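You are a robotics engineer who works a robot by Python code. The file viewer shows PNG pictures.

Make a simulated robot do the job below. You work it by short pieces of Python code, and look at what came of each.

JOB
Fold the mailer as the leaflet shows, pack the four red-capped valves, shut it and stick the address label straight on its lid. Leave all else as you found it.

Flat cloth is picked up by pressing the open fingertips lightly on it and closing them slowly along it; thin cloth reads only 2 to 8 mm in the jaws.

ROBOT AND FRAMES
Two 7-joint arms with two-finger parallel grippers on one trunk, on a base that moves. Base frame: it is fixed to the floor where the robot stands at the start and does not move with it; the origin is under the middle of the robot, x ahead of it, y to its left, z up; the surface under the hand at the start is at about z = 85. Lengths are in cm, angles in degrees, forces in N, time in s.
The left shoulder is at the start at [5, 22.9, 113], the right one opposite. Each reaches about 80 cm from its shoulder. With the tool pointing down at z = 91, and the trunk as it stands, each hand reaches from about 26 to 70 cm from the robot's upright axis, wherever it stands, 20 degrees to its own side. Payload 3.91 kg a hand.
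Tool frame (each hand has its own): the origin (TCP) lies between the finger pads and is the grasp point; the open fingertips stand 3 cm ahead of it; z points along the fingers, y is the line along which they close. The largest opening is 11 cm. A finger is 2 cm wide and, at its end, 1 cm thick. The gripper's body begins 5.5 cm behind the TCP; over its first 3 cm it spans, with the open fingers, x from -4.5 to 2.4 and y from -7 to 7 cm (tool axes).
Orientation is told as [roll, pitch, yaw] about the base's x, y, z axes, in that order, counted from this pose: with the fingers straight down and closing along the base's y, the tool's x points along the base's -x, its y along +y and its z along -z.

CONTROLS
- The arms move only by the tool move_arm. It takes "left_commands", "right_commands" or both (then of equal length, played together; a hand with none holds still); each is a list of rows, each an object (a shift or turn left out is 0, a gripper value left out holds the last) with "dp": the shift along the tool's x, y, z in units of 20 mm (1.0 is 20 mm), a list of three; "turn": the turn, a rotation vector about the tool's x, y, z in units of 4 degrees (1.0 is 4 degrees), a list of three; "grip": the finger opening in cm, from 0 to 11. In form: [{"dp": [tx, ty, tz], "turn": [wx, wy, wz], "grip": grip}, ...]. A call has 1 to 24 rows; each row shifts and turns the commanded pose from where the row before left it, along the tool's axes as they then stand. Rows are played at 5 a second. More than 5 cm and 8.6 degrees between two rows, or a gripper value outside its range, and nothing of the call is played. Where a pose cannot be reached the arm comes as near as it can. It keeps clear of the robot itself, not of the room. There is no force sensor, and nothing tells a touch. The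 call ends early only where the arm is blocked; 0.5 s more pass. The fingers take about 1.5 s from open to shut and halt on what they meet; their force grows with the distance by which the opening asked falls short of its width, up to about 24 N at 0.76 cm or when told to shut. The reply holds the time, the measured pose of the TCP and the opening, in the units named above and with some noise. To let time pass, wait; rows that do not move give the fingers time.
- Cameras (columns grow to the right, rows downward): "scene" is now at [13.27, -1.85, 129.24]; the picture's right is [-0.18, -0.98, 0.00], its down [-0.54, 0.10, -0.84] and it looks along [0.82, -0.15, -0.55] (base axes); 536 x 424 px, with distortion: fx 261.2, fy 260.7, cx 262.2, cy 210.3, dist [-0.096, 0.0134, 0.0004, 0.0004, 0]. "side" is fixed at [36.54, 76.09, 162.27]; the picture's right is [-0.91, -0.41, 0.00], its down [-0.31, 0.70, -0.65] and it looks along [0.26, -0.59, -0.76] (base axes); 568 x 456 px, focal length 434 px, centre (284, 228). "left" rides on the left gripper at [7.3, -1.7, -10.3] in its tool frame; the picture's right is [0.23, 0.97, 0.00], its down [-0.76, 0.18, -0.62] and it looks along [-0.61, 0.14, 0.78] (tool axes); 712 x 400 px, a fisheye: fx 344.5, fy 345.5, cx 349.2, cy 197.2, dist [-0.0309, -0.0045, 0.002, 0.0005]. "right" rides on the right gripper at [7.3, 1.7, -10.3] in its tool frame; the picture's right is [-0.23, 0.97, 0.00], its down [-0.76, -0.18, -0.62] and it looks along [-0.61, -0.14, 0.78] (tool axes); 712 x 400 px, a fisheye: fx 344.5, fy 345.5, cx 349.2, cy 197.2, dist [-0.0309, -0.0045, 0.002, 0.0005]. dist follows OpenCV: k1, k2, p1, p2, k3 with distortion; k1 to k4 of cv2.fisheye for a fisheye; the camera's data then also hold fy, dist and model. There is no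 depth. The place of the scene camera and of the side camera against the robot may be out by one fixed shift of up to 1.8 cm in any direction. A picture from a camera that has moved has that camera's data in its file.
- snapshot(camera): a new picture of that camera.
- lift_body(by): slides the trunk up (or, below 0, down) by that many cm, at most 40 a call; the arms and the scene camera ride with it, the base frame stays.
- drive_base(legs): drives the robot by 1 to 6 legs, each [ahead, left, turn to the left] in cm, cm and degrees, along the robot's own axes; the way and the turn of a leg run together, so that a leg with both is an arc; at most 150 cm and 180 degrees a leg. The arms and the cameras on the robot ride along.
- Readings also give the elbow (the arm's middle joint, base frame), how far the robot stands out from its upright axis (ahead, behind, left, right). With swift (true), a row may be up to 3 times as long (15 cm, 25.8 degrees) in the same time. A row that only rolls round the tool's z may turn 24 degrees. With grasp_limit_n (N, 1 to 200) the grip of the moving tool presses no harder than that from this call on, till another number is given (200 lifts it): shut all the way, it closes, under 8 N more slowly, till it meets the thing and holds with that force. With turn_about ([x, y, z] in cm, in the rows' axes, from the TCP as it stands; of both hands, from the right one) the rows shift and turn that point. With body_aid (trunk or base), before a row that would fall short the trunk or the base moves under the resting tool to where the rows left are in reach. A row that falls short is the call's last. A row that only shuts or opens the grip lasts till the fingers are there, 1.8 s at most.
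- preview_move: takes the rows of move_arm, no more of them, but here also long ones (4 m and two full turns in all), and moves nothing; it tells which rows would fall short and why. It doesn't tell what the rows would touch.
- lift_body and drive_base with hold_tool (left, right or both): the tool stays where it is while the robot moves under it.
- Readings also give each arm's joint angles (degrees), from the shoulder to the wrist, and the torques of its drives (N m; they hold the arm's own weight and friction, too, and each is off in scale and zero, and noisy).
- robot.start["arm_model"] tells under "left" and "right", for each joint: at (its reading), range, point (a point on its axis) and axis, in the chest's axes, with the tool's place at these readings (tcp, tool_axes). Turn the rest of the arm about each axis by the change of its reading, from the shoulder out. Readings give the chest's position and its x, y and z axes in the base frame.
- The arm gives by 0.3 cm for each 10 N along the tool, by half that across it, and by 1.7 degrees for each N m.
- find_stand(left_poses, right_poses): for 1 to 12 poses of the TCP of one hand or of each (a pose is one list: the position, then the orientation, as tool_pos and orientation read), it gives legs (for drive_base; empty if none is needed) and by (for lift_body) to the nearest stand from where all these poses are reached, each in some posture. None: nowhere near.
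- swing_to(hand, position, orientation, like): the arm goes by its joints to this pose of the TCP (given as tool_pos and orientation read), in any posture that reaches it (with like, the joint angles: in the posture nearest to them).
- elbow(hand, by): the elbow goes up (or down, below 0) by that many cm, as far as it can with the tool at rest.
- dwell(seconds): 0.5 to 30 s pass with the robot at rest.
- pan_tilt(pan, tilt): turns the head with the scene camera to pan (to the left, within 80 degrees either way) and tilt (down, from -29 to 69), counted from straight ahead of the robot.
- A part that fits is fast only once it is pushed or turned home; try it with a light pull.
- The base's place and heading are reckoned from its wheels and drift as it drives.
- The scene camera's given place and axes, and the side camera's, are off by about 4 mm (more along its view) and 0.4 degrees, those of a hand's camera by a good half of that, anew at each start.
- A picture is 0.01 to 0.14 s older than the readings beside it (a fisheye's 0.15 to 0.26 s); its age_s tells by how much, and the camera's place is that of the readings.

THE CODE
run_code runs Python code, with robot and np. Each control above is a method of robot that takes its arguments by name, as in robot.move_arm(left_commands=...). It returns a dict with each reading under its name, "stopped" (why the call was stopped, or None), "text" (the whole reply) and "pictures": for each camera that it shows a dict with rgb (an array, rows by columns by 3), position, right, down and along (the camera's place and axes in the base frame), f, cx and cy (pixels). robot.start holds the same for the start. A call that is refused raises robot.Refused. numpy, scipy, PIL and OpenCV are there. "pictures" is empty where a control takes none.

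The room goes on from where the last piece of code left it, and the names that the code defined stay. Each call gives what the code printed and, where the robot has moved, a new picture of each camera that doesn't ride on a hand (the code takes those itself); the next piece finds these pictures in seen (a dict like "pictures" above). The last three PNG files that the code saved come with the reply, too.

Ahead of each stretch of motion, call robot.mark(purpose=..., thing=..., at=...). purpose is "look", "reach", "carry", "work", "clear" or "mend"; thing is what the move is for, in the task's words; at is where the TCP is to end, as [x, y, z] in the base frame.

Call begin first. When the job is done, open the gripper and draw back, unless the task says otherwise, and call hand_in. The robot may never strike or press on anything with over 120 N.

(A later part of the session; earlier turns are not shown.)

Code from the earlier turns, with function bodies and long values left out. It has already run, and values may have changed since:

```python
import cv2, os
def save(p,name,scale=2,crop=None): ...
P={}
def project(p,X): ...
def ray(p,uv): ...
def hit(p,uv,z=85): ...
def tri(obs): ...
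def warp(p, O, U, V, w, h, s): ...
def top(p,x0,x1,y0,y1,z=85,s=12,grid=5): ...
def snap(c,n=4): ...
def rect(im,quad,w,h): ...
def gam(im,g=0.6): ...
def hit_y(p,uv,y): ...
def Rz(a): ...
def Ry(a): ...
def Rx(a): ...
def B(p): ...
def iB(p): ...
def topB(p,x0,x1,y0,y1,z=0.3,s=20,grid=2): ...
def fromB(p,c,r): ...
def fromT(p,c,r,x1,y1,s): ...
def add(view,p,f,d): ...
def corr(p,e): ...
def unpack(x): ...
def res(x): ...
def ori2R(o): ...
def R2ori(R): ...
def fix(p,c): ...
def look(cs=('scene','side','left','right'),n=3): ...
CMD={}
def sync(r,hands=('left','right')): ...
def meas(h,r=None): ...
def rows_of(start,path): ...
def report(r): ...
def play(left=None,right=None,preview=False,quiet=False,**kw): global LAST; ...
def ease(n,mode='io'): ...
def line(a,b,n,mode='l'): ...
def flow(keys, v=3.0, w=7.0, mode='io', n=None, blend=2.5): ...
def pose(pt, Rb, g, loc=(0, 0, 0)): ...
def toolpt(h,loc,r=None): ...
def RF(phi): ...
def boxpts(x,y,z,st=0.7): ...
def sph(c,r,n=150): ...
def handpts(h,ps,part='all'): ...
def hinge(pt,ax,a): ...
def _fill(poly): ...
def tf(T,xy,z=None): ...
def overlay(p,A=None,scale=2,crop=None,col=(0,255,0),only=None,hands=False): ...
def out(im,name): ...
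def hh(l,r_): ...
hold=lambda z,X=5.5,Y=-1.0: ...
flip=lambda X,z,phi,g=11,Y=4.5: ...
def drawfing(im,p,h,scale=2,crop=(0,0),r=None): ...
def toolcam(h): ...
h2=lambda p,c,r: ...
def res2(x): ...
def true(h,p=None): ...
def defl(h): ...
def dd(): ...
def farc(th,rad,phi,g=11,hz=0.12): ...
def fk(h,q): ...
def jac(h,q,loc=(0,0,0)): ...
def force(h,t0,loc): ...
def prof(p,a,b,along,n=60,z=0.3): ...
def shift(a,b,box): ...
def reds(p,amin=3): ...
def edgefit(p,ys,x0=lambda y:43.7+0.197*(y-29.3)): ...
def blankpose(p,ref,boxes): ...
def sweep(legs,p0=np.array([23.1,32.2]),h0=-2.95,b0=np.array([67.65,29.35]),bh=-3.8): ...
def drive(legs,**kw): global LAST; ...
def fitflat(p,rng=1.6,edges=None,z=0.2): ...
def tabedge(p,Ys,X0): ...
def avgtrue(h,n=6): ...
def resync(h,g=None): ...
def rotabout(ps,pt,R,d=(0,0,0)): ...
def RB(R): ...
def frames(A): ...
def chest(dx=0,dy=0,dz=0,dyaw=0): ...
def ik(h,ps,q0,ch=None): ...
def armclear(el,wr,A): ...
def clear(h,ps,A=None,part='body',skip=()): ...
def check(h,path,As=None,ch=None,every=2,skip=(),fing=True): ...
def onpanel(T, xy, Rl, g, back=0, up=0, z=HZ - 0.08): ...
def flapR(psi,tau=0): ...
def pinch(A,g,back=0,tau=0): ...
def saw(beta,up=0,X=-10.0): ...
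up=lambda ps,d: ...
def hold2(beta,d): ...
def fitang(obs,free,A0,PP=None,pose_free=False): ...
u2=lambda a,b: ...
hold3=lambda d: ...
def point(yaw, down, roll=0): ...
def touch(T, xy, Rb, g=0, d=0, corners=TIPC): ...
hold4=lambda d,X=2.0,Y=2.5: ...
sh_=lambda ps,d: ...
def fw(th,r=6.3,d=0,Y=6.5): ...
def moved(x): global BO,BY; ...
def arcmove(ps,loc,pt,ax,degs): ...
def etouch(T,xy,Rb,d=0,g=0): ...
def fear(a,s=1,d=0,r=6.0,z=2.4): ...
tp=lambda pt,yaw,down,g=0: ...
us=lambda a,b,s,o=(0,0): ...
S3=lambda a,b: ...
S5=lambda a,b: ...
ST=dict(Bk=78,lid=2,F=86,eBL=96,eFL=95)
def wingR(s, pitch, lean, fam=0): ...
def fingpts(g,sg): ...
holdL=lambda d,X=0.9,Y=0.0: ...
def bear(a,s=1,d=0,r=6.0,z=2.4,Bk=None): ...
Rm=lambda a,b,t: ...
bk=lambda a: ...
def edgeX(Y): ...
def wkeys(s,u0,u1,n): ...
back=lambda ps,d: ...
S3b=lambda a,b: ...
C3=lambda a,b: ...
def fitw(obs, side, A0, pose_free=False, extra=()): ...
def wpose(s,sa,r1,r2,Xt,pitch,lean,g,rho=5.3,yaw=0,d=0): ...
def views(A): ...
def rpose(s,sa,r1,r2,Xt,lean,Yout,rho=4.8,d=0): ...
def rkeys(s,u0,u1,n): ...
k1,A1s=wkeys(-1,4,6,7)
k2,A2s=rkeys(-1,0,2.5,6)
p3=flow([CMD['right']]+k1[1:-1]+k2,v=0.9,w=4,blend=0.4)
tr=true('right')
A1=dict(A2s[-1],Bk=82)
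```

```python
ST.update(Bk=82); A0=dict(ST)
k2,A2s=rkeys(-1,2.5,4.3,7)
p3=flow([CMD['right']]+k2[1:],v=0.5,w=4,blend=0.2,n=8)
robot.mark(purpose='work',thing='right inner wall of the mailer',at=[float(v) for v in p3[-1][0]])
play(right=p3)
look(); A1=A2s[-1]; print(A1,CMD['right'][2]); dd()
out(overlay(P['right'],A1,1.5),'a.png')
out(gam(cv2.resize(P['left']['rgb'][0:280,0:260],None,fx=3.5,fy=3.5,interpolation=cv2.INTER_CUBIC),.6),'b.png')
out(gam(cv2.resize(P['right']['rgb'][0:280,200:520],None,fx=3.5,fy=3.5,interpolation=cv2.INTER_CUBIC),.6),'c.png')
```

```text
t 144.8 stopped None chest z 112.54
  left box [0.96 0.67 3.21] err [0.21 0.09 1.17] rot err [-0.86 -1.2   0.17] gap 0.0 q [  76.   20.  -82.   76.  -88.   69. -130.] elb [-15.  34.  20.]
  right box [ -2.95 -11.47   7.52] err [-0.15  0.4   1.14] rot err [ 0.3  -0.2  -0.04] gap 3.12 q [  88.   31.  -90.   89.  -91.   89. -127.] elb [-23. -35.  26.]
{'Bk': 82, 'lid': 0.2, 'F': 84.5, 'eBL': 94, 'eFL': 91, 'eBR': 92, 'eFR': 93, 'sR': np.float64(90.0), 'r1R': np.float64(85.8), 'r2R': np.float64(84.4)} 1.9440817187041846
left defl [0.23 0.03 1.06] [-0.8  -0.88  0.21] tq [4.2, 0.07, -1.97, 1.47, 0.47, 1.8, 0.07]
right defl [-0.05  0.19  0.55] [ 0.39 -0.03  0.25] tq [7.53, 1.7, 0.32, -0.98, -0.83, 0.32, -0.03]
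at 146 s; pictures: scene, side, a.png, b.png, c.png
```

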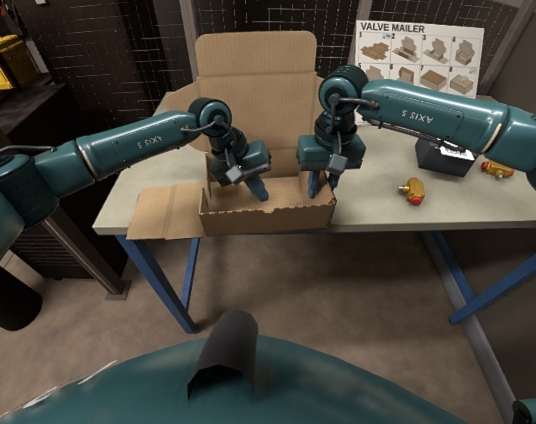

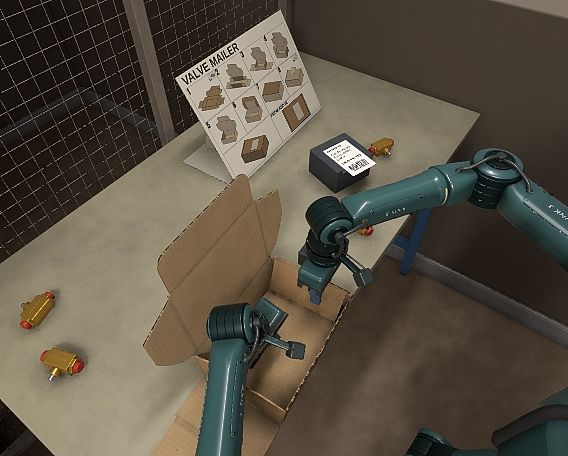

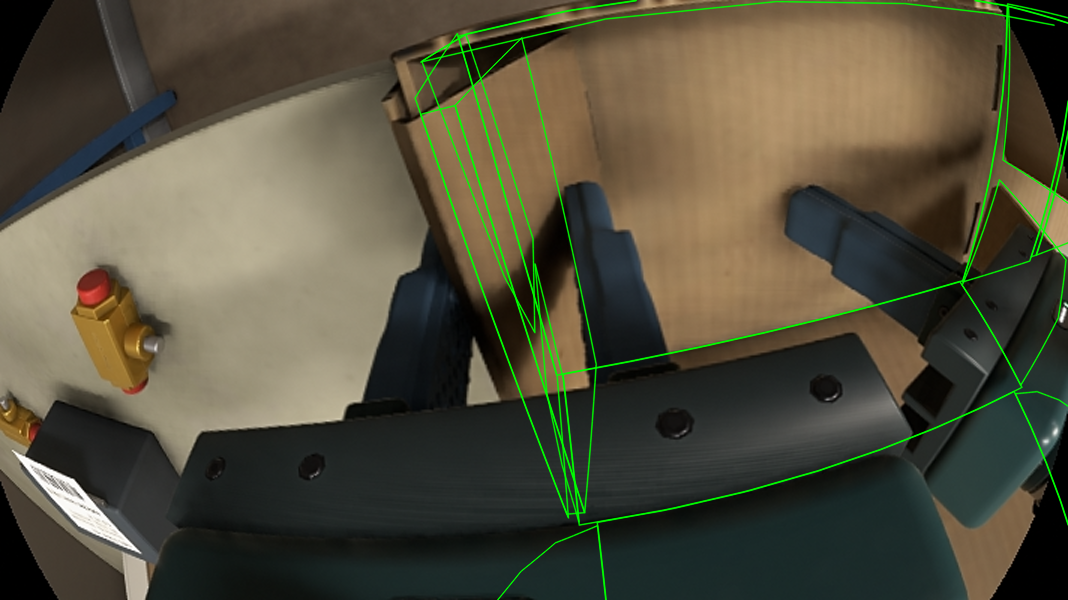

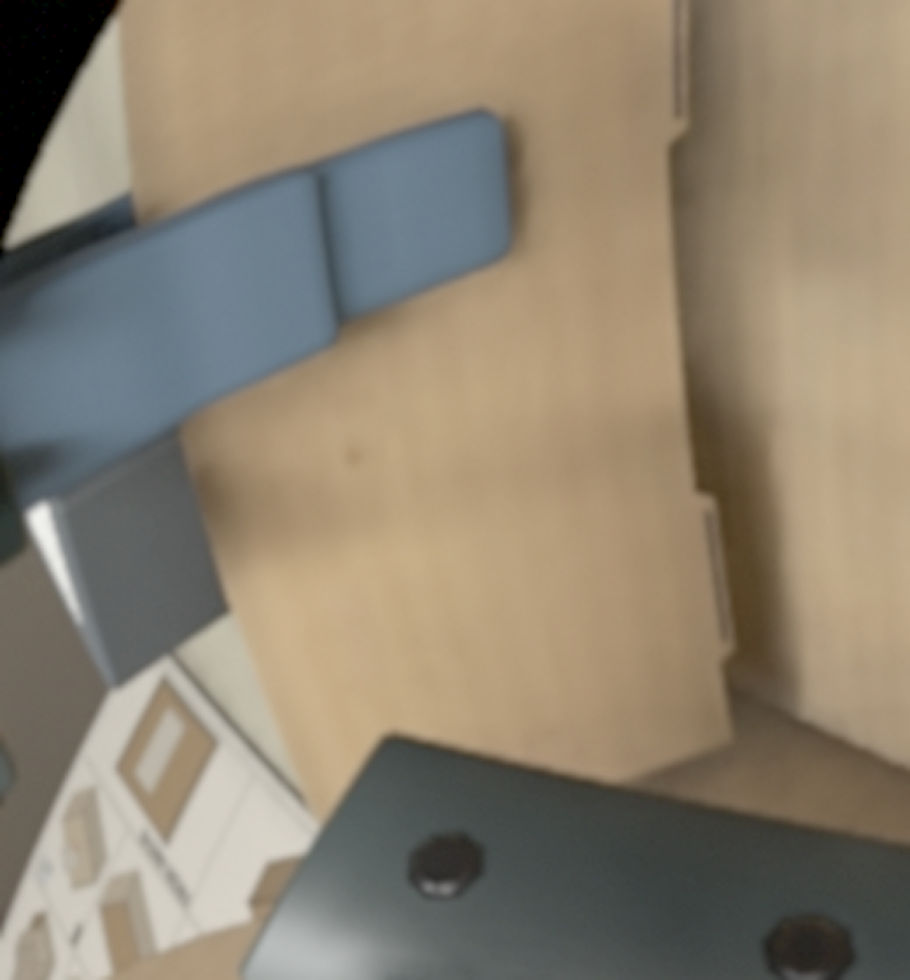

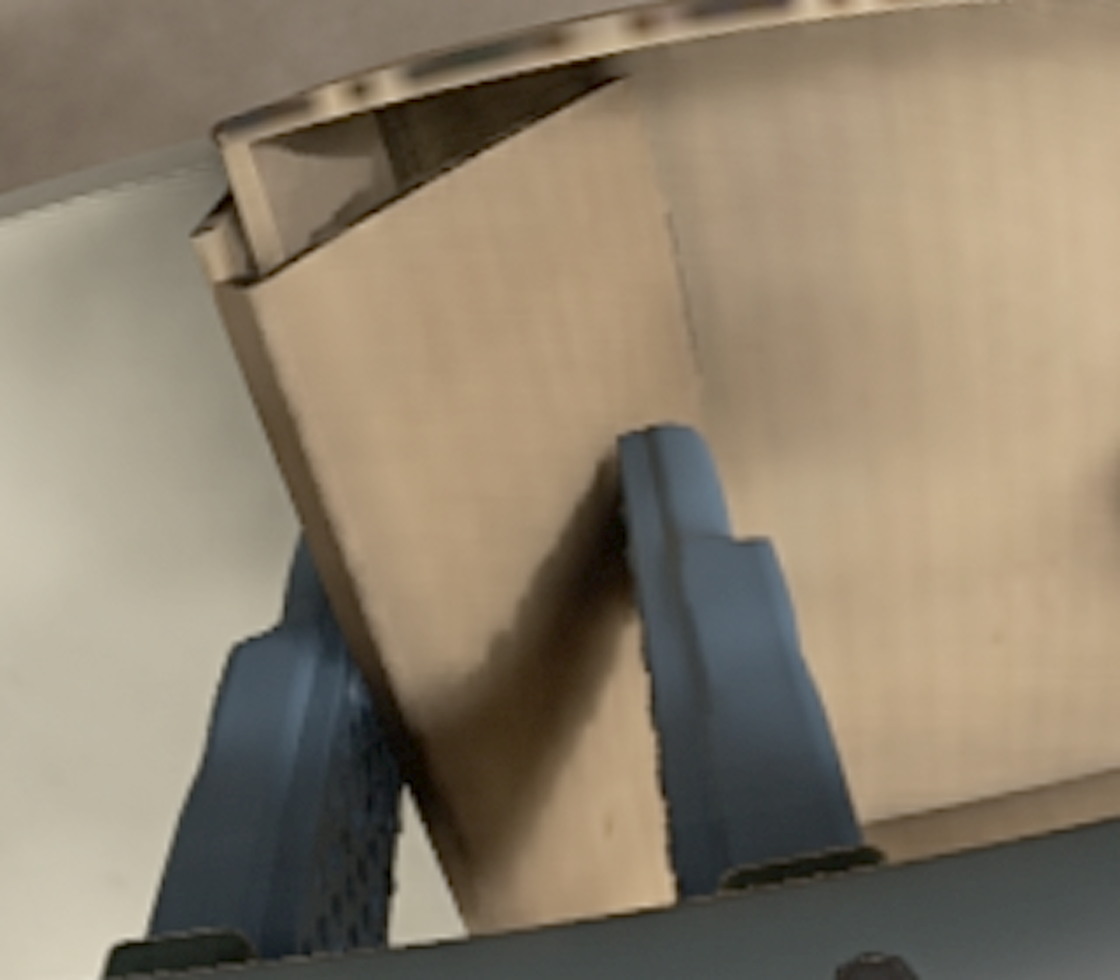

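```python
look(); dd()
r_=robot.snapshot(camera='right'); print(r_['text'][:700])
out(overlay(P['right'],A1,3.5,(200,0,520,280)),'a.png')
out(overlay(P['left'],A1,3.5,(0,0,260,280)),'b.png')
out(gam(cv2.resize(P['side']['rgb'][240:340,240:360],None,fx=8,fy=8,interpolation=cv2.INTER_CUBIC),.6),'c.png')
```

```text
left defl [ 0.14 -0.06  1.02] [-0.73 -0.78  0.22] tq [4.2, 0.07, -1.97, 1.47, 0.47, 1.8, 0.07]
right defl [-0.03 -0.02  0.59] [-0.2  -0.06  0.02] tq [7.53, 1.7, 0.32, -0.98, -0.83, 0.32, -0.03]
taken
at 147 s; pictures: a.png, b.png, c.png
```

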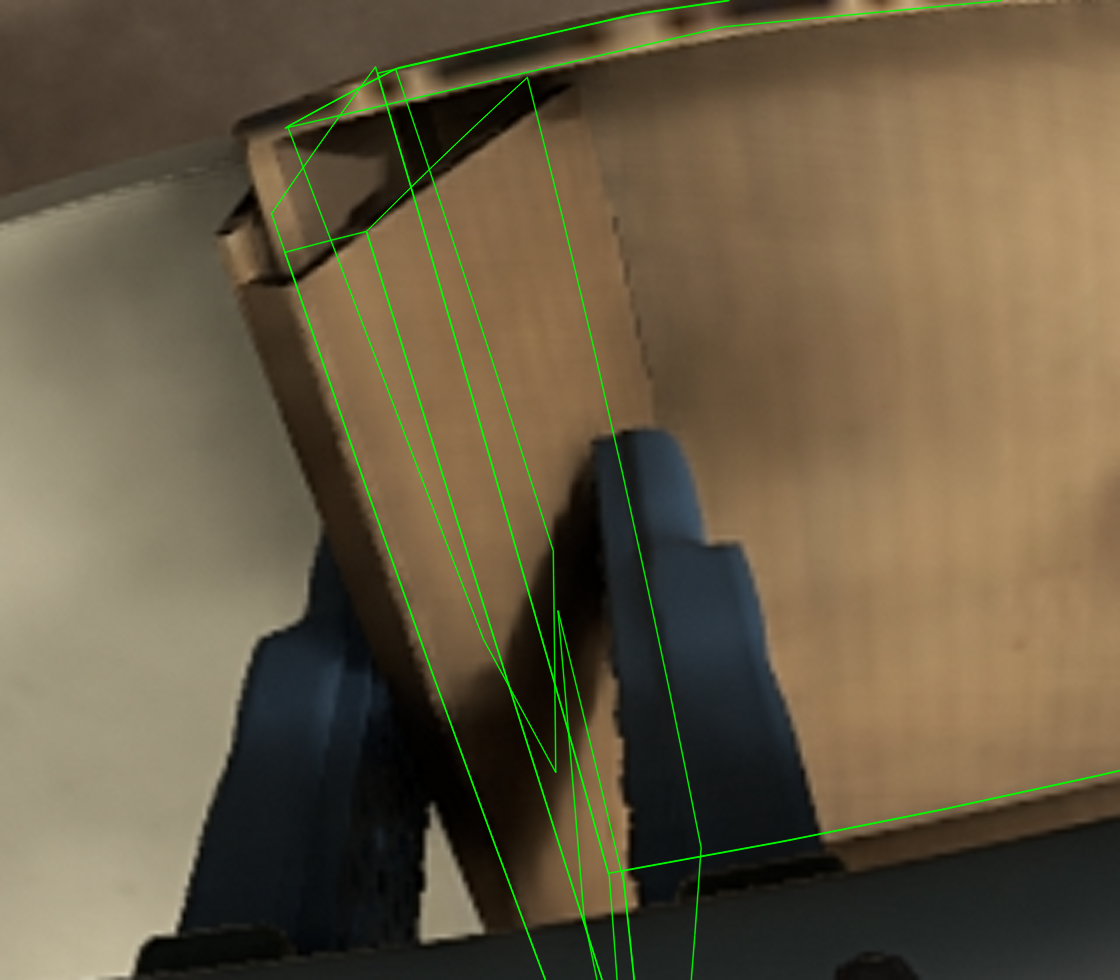

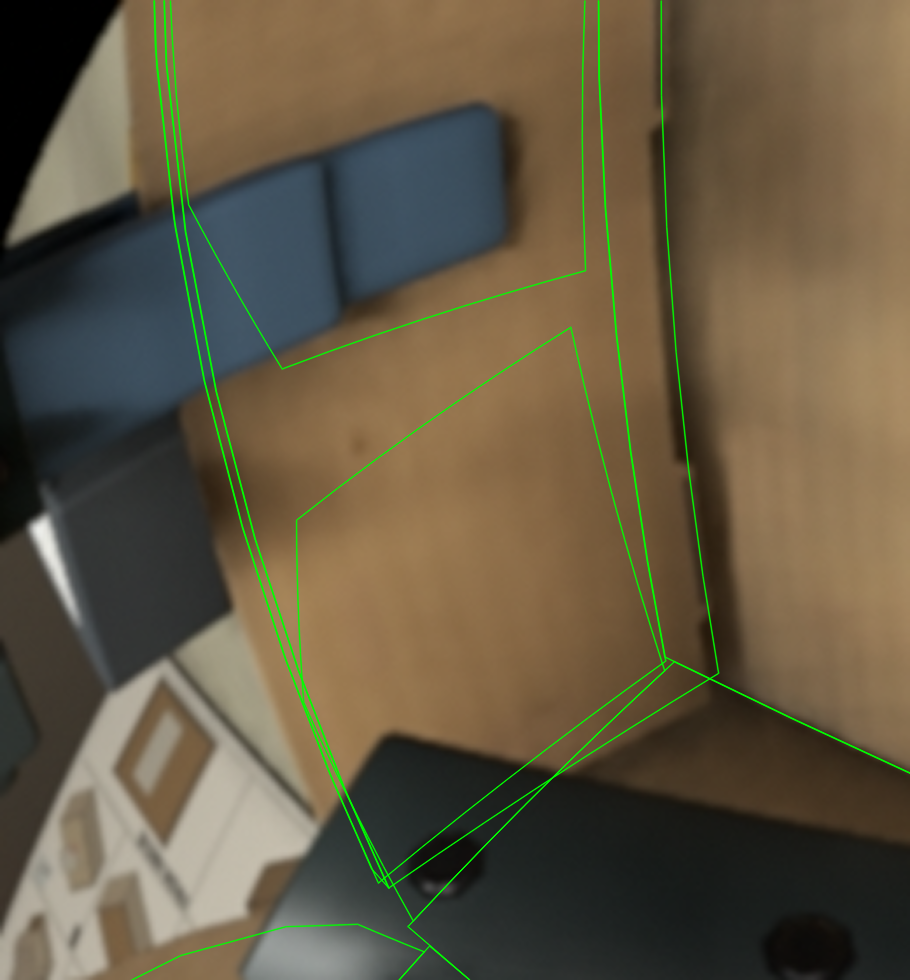

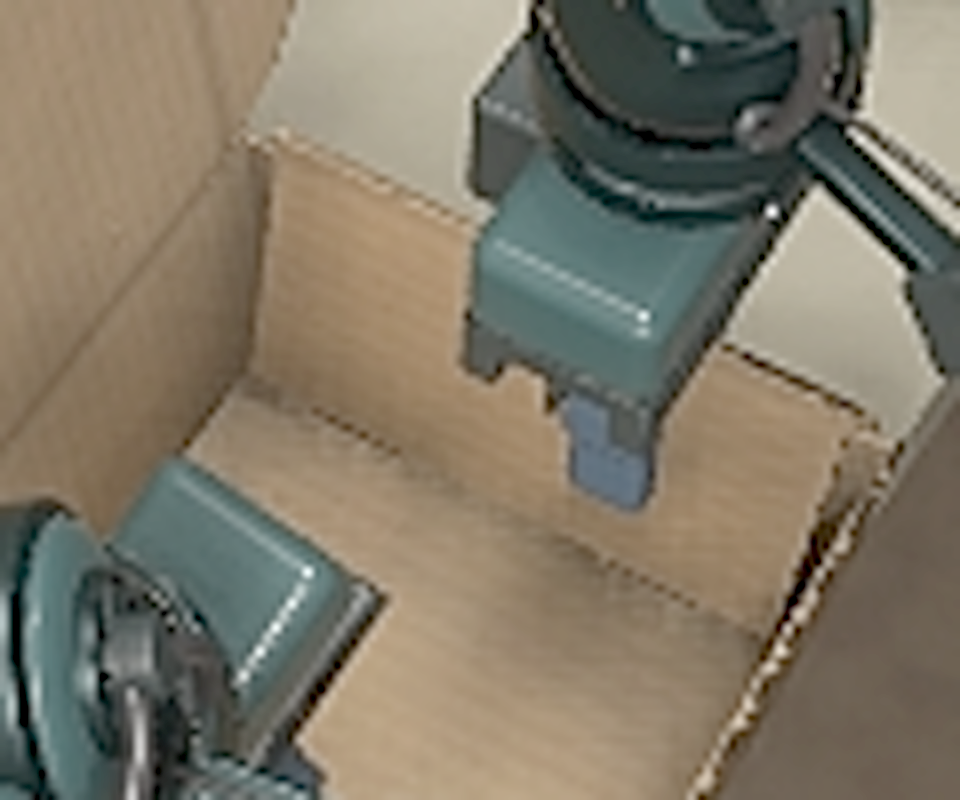

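```python
kf=pose([-2.8,-12.27,6.4],wingR(-1,90,0),0.0)
p4=line(CMD['right'],kf,6,'l')
robot.mark(purpose='work',thing='right inner wall of the mailer',at=[float(v) for v in kf[0]])
play(right=p4)
look(); dd(); A1=dict(A0,sR=90,r1R=90,r2R=90)
def zoomR():
    out(gam(cv2.resize(P['right']['rgb'][0:280,200:520],None,fx=3.5,fy=3.5,interpolation=cv2.INTER_CUBIC),.6),'a.png')
    out(gam(cv2.resize(P['left']['rgb'][0:280,0:260],None,fx=3.5,fy=3.5,interpolation=cv2.INTER_CUBIC),.6),'b.png')
    out(gam(cv2.resize(P['side']['rgb'][240:340,240:360],None,fx=8,fy=8,interpolation=cv2.INTER_CUBIC),.6),'c.png')
zoomR()
```

```text
t 148.7 stopped None chest z 112.43
  left box [0.96 0.67 3.21] err [0.21 0.09 1.17] rot err [-0.73 -0.91  0.17] gap 0.0 q [  76.   20.  -82.   76.  -88.   69. -130.] elb [-15.  34.  20.]
  right box [ -2.87 -12.42   6.66] err [-0.07 -0.15  0.26] rot err [-0.1   0.5   0.06] gap 0.85 q [  88.   32.  -90.   89.  -91.   89. -128.] elb [-23. -35.  26.]
left defl [ 0.13 -0.06  1.01] [-0.73 -0.75  0.22] tq [3.45, -0.45, -1.85, 1.27, 0.13, 1.41, 0.04]
right defl [-0.02 -0.18  0.17] [0.02 0.16 0.07] tq [13.72, -1.08, 5.65, 1.02, 0.24, -0.62, -0.19]
at 149 s; pictures: scene, side, a.png, b.png, c.png
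```

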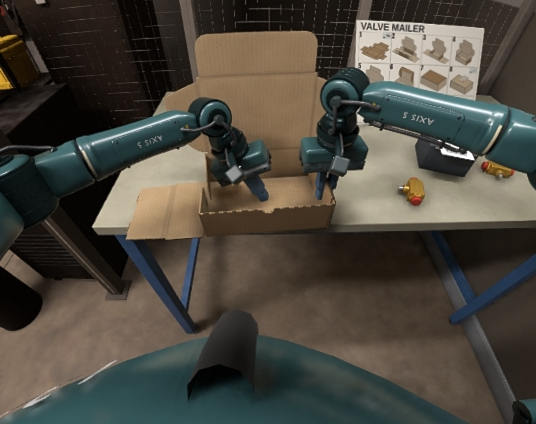

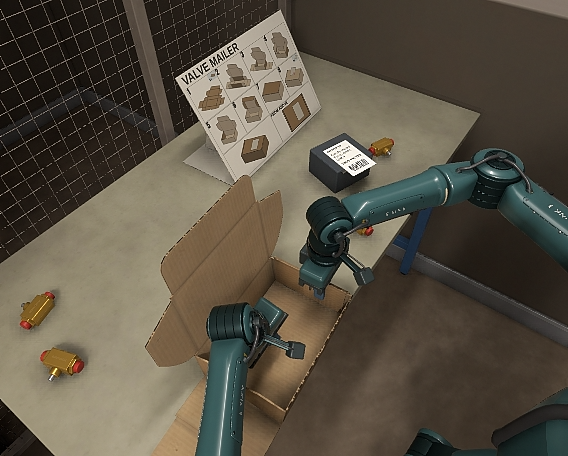

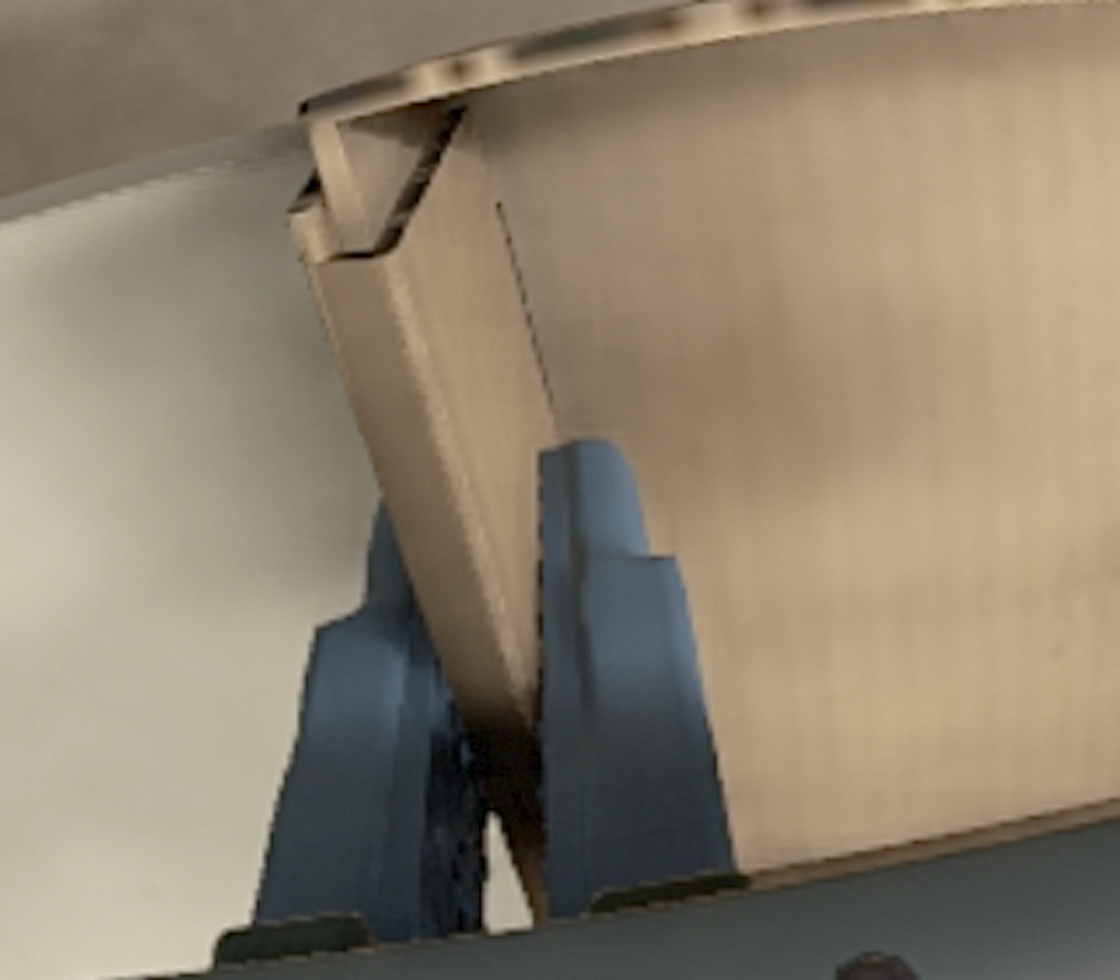

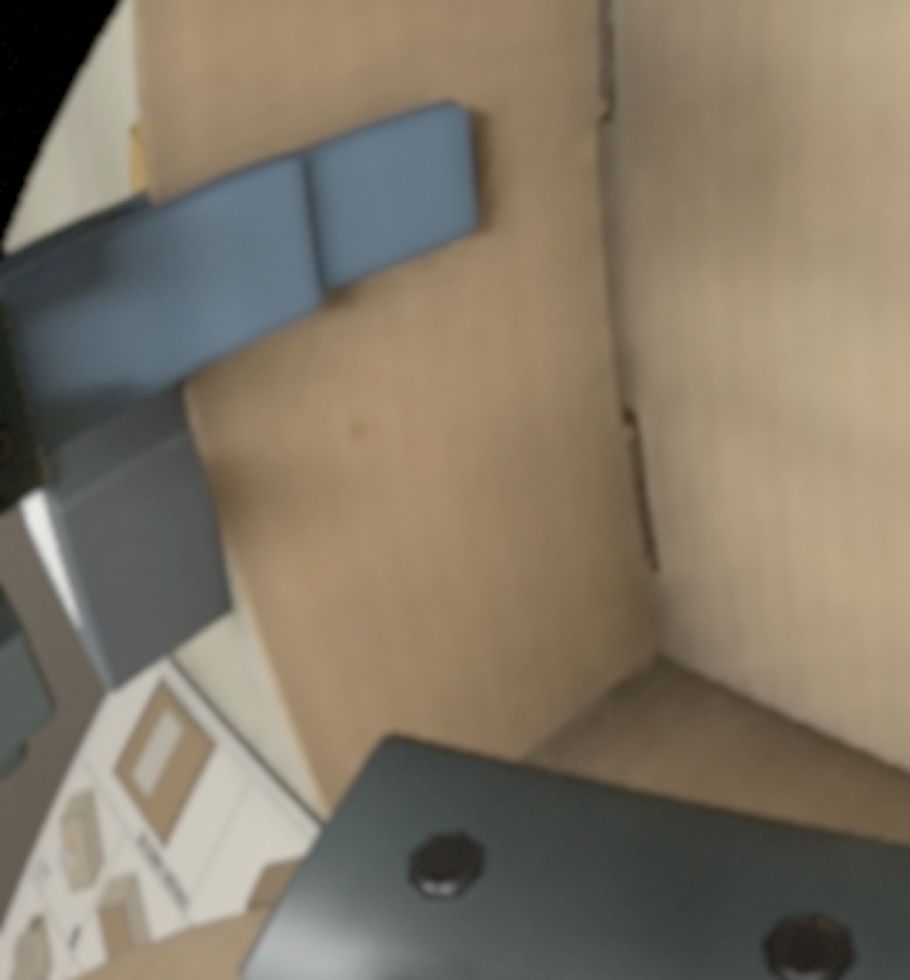

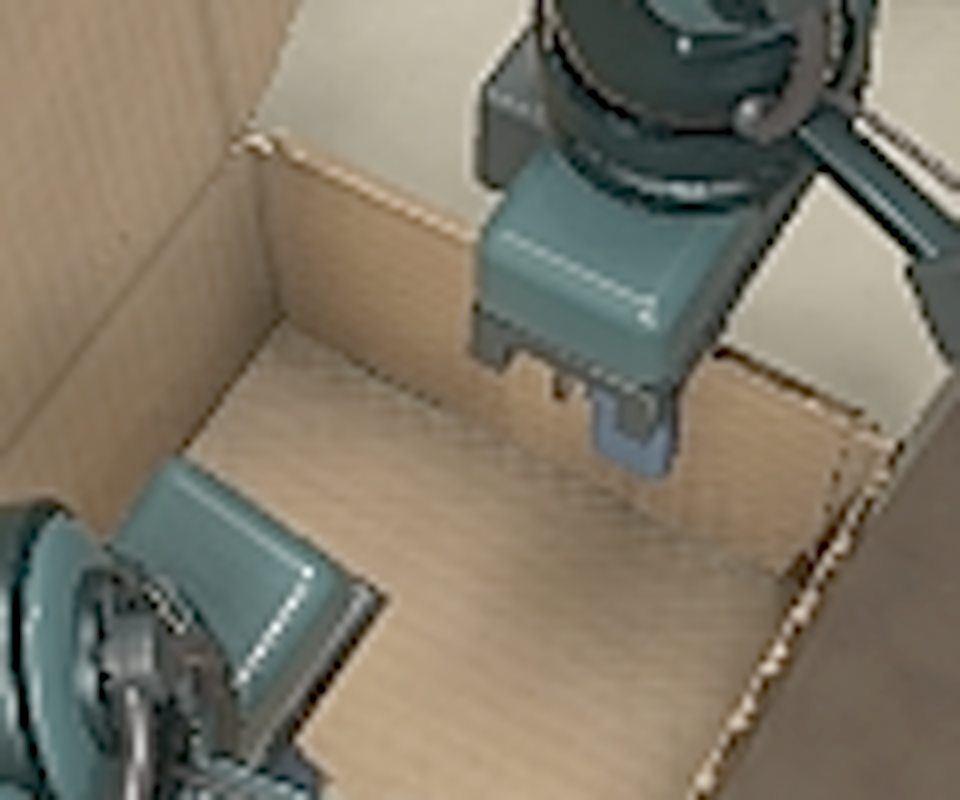

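```python
kt=pose([-2.8,-12.15,6.55],wingR(-1,90,0),2.2)
robot.mark(purpose='work',thing='right inner wall of the mailer (try the tabs)',at=[float(v) for v in kt[0]])
play(right=line(CMD['right'],kt,4,'l'))
look(); dd(); zoomR()
```

```text
t 150.4 stopped None chest z 112.43
  left box [0.96 0.67 3.2 ] err [0.21 0.09 1.16] rot err [-0.81 -0.8   0.17] gap 0.0 q [  76.   20.  -82.   76.  -87.   69. -130.] elb [-15.  34.  20.]
  right box [ -2.94 -12.17   6.73] err [-0.14 -0.02  0.18] rot err [-0.    0.3   0.26] gap 2.2 q [  88.   32.  -90.   89.  -92.   89. -128.] elb [-23. -35.  26.]
left defl [ 0.14 -0.06  1.01] [-0.77 -0.68  0.2 ] tq [3.73, 0.11, -1.92, 0.96, 0.06, 1.4, -0.02]
right defl [0.04 0.05 0.01] [0.1  0.11 0.32] tq [14.93, 1.25, 5.89, 0.41, -0.24, 0.35, -0.13]
at 150 s; pictures: scene, side, a.png, b.png, c.png
```

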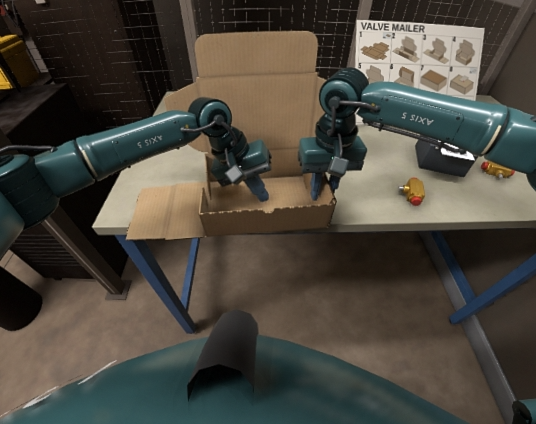

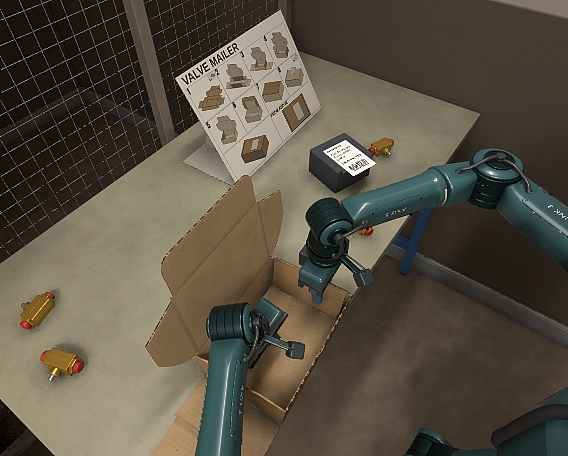

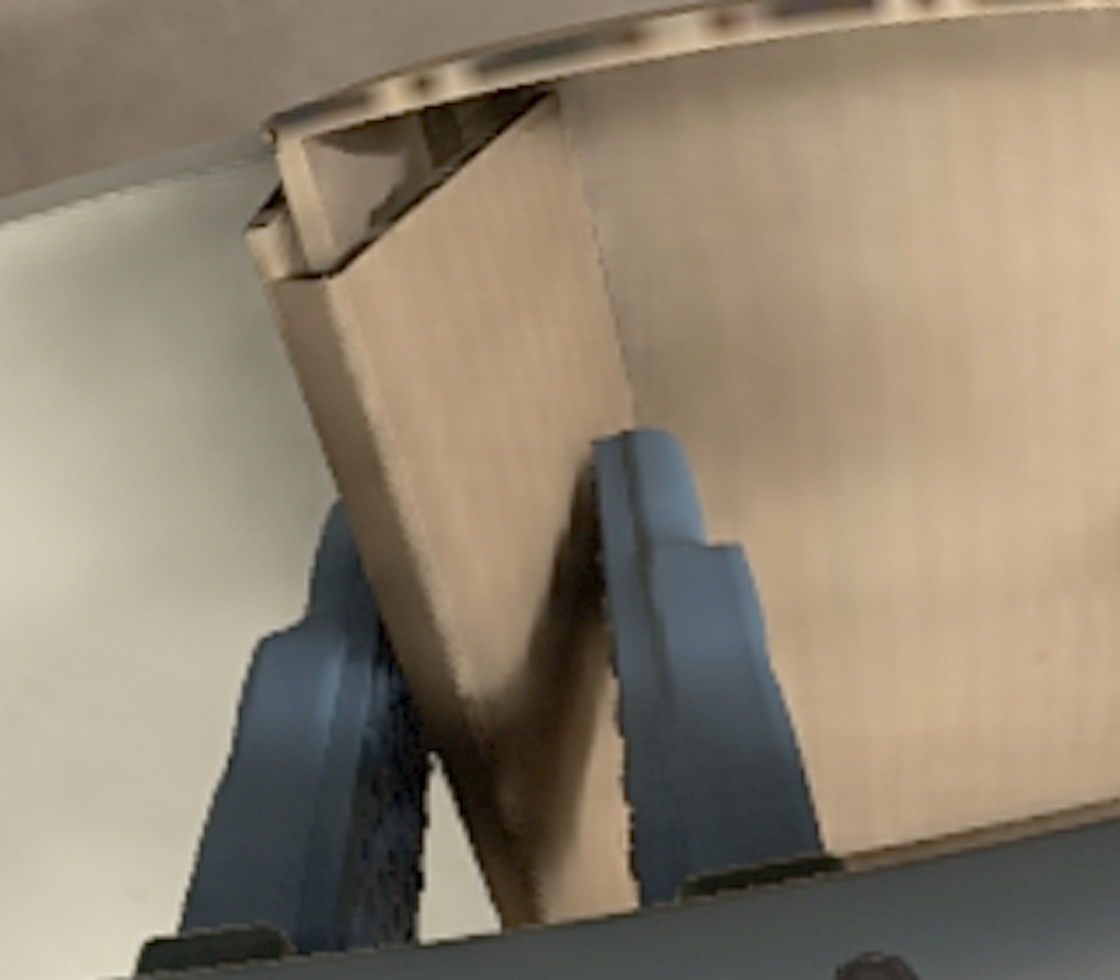

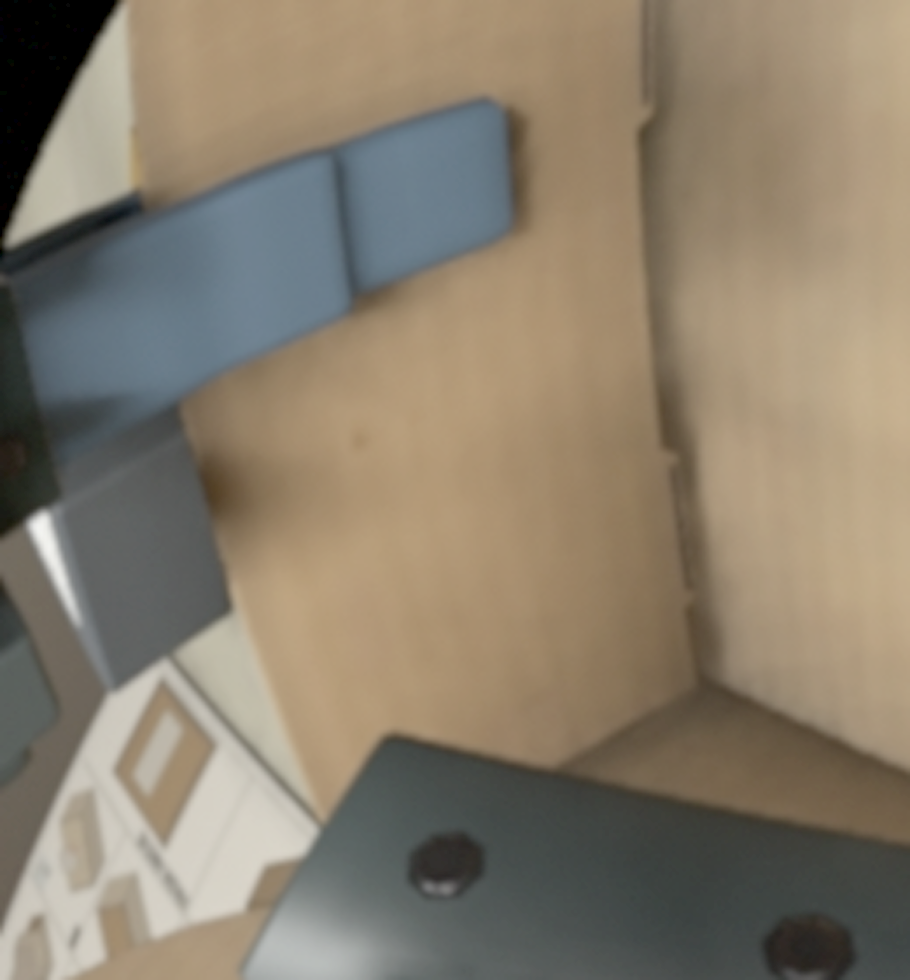

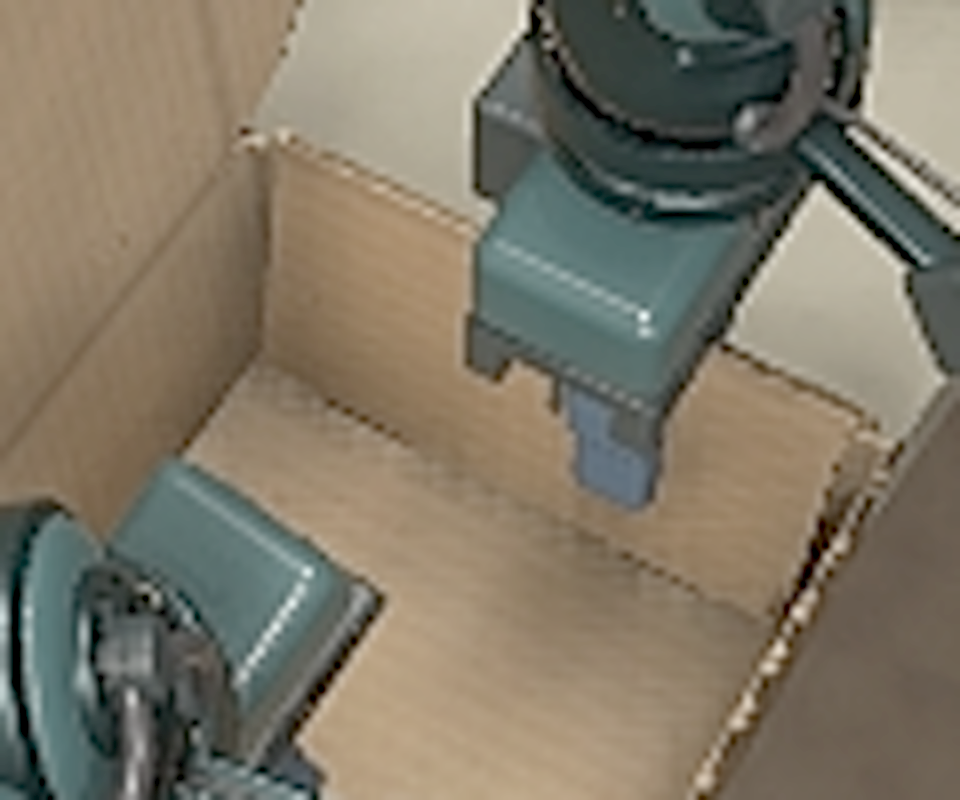

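```python
def shear(s,lam,X=-2.8,zt=1.6,dz=0,Yc=12.85,t0=0.85):
    # outer pad stays on the roll's outer top edge; the hand rocks inward by lam
    L=8.1-zt; l=np.radians(lam); g=max(t0,(t0-0.25+L*np.sin(l))/np.cos(l))
    Rb=wingR(s,90,-lam); sg=s*np.sign(Rb[1,1])
    p=pose([X,s*Yc,8.1+dz],Rb,0.0,(0,sg*g/2,3-L)); return p,g
for lam in (0,4,8,12):
    p,g=shear(-1,lam); print(lam,iB(p[0]).round(2),round(g,2),hh(CMD['left'],(p[0],p[1],g)),clear('right',(p[0],p[1],g),dict(A0,sR=90,r1R=90,r2R=90),'body'))
k0=shear(-1,0)[0]
p5=line(CMD['right'],(k0[0],k0[1],1.9),4,'l')+line((k0[0],k0[1],1.9),up(k0,-0.2),3,'l')
p6=[shear(-1,l,dz=-0.2-0.4*l/12)[0] for l in 12*ease(7,'io')]
robot.mark(purpose='work',thing='right inner wall of the mailer (tabs into slots)',at=[float(v) for v in p6[-1][0]])
play(right=p5+[p5[-1]]+p6)
look(); dd(); zoomR()
```

```text
0 [ -2.8  -12.42   4.6 ] 0.85 3.7 r2R 2.1 tab 10.1
4 [ -2.8  -12.57   4.57] 1.06 3.5 r2R 2.0 tab 9.6
8 [ -2.8  -12.58   4.53] 1.52 3.1 r2R 1.9 tab 9.1
12 [ -2.8  -12.6    4.47] 2.0 2.6 r2R 1.9 tab 8.6
t 154.7 stopped None chest z 112.43
  left box [0.94 0.67 3.21] err [0.19 0.09 1.17] rot err [-0.74 -1.01  0.27] gap 0.0 q [  76.   20.  -82.   76.  -88.   69. -130.] elb [-15.  34.  20.]
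  right box [ -2.92 -12.51   4.47] err [-0.12  0.09  0.6 ] rot err [ 3.2  -0.19  0.26] gap 1.77 q [  88.   28.  -95.   88.  -97.   92. -125.] elb [-22. -33.  26.]
left defl [ 0.12 -0.06  1.01] [-0.73 -0.83  0.21] tq [3.69, -0.1, -1.81, 1.53, 0.27, 1.47, 0.04]
right defl [-0.08  0.09  0.49] [ 3.24 -0.32  0.24] tq [11.24, -1.3, 1.98, 0.12, -1.2, 0.67, -0.1]
at 155 s; pictures: scene, side, a.png, b.png, c.png
```

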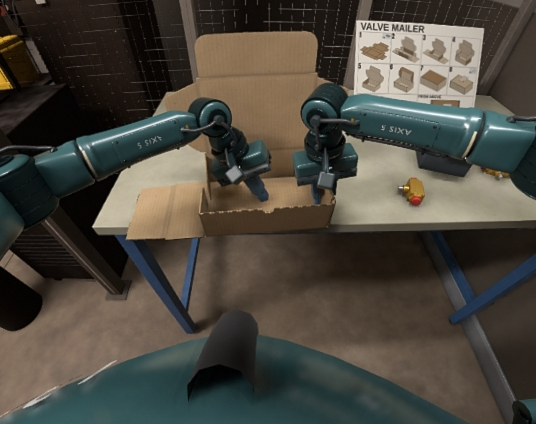

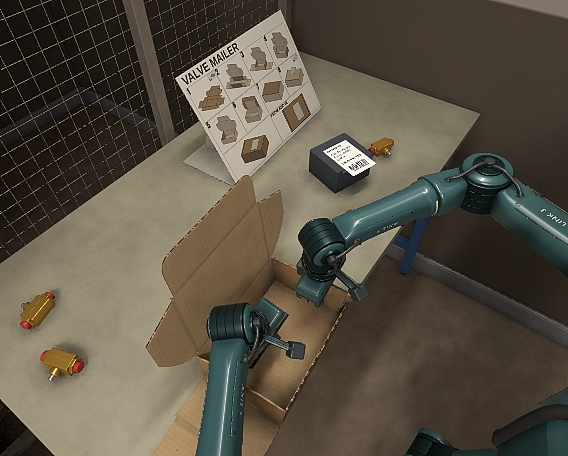

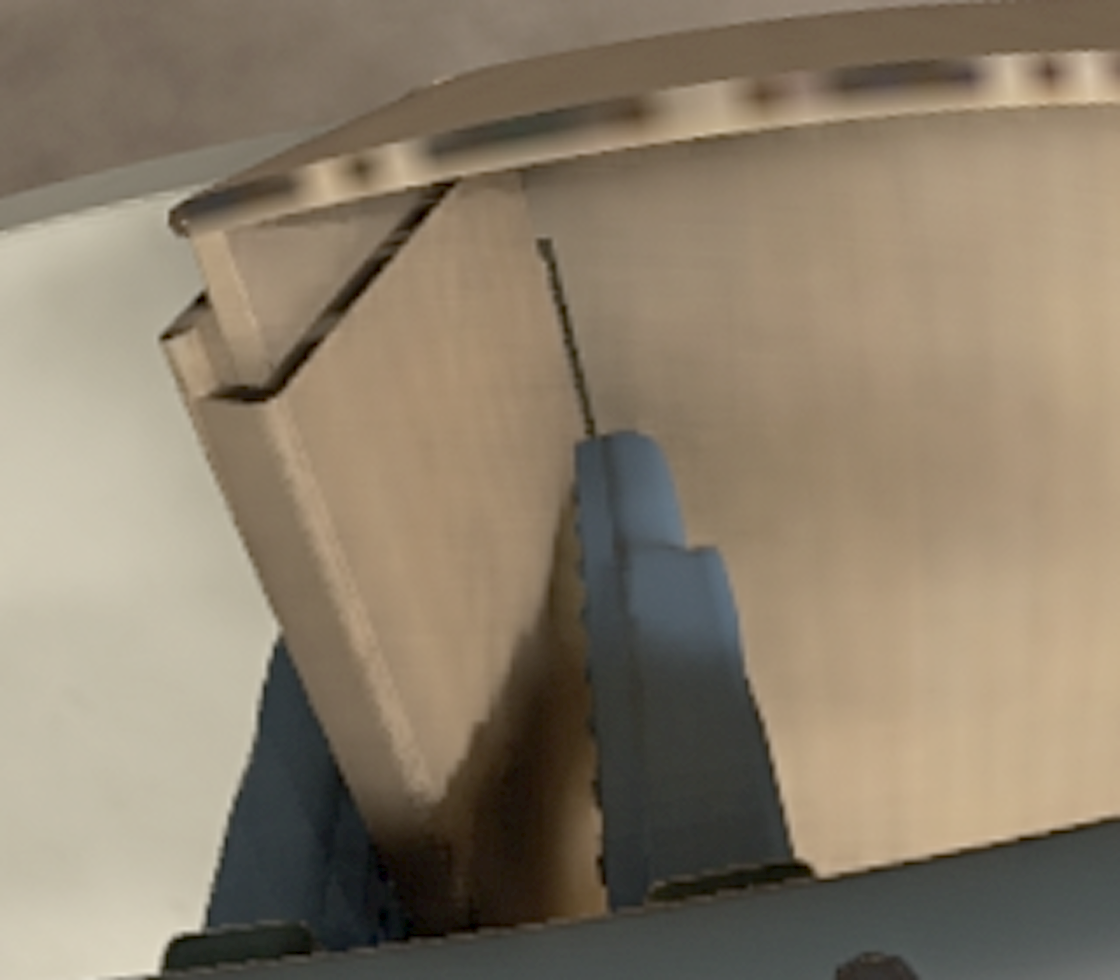

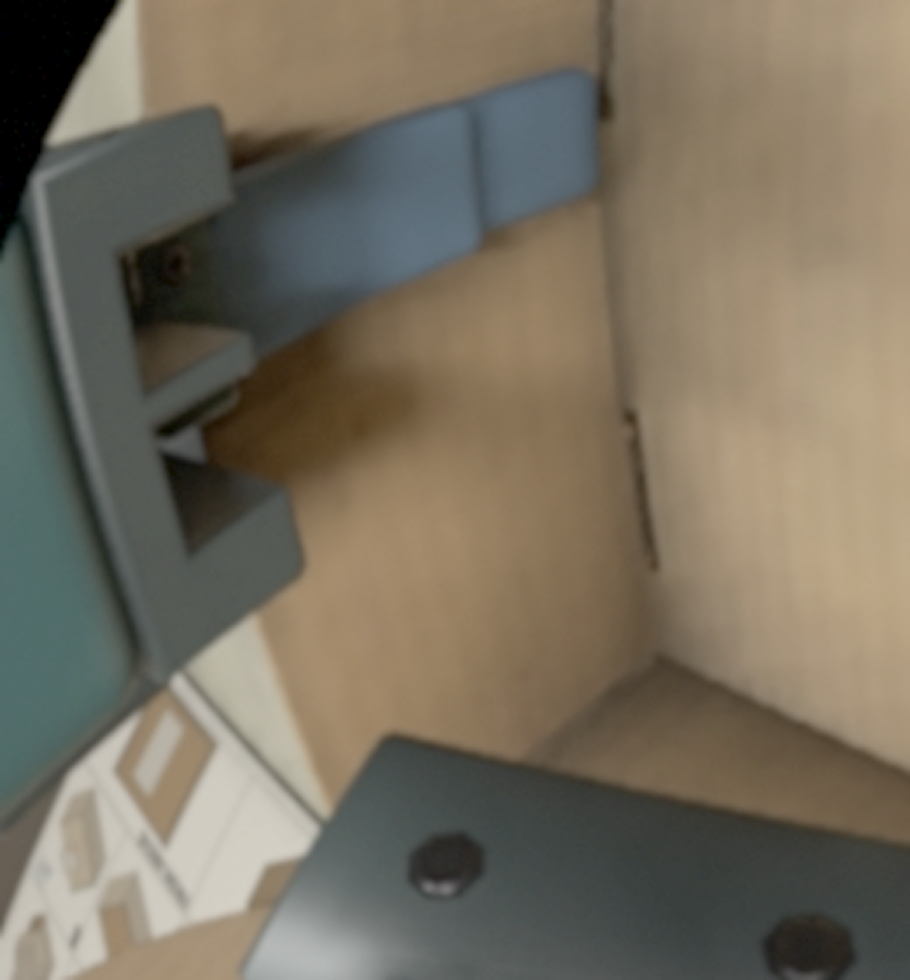

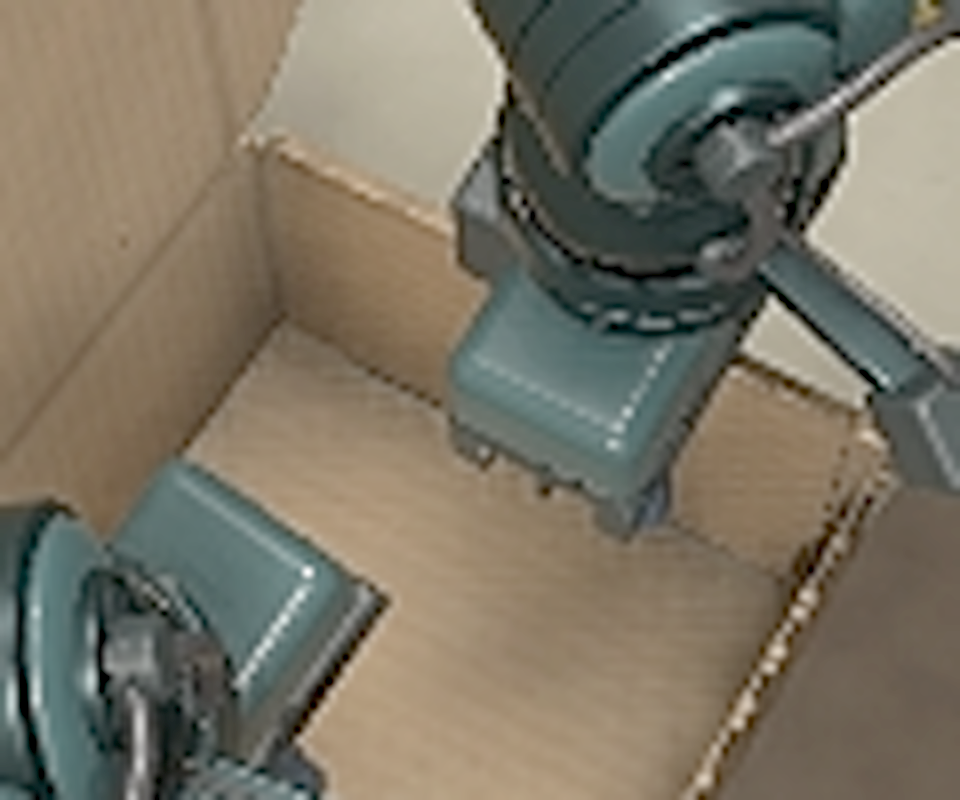

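```python
PS={c:P[c] for c in P}
kt=pose([-2.8,-12.15,4.5],wingR(-1,90,-3),2.5)
robot.mark(purpose='work',thing='right inner wall of the mailer (try the tabs)',at=[float(v) for v in kt[0]])
kmid=pose([-2.8,-12.45,4.35],wingR(-1,90,-8),2.2)
play(right=line(CMD['right'],kmid,3,'l')+line(kmid,kt,3,'l'))
look(); dd(); zoomR()
```

```text
t 156.5 stopped None chest z 112.43
  left box [0.94 0.67 3.2 ] err [0.19 0.09 1.16] rot err [-0.81 -0.8   0.07] gap 0.0 q [  76.   20.  -82.   76.  -87.   69. -130.] elb [-15.  34.  20.]
  right box [ -2.93 -12.12   4.54] err [-0.13  0.03  0.04] rot err [-0.1   0.1  -0.04] gap 2.54 q [  87.   30.  -92.   89.  -95.   89. -126.] elb [-22. -34.  26.]
left defl [0.15 0.21 0.99] [-0.75 -0.64  0.23] tq [3.69, 0.11, -2.5, 0.84, -0.03, 1.36, 0.01]
right defl [-0.15  0.13  0.09] [ 0.06 -0.05  0.01] tq [14.63, -0.56, 5.89, 0.22, -0.09, 0.23, -0.09]
at 157 s; pictures: scene, side, a.png, b.png, c.png
```

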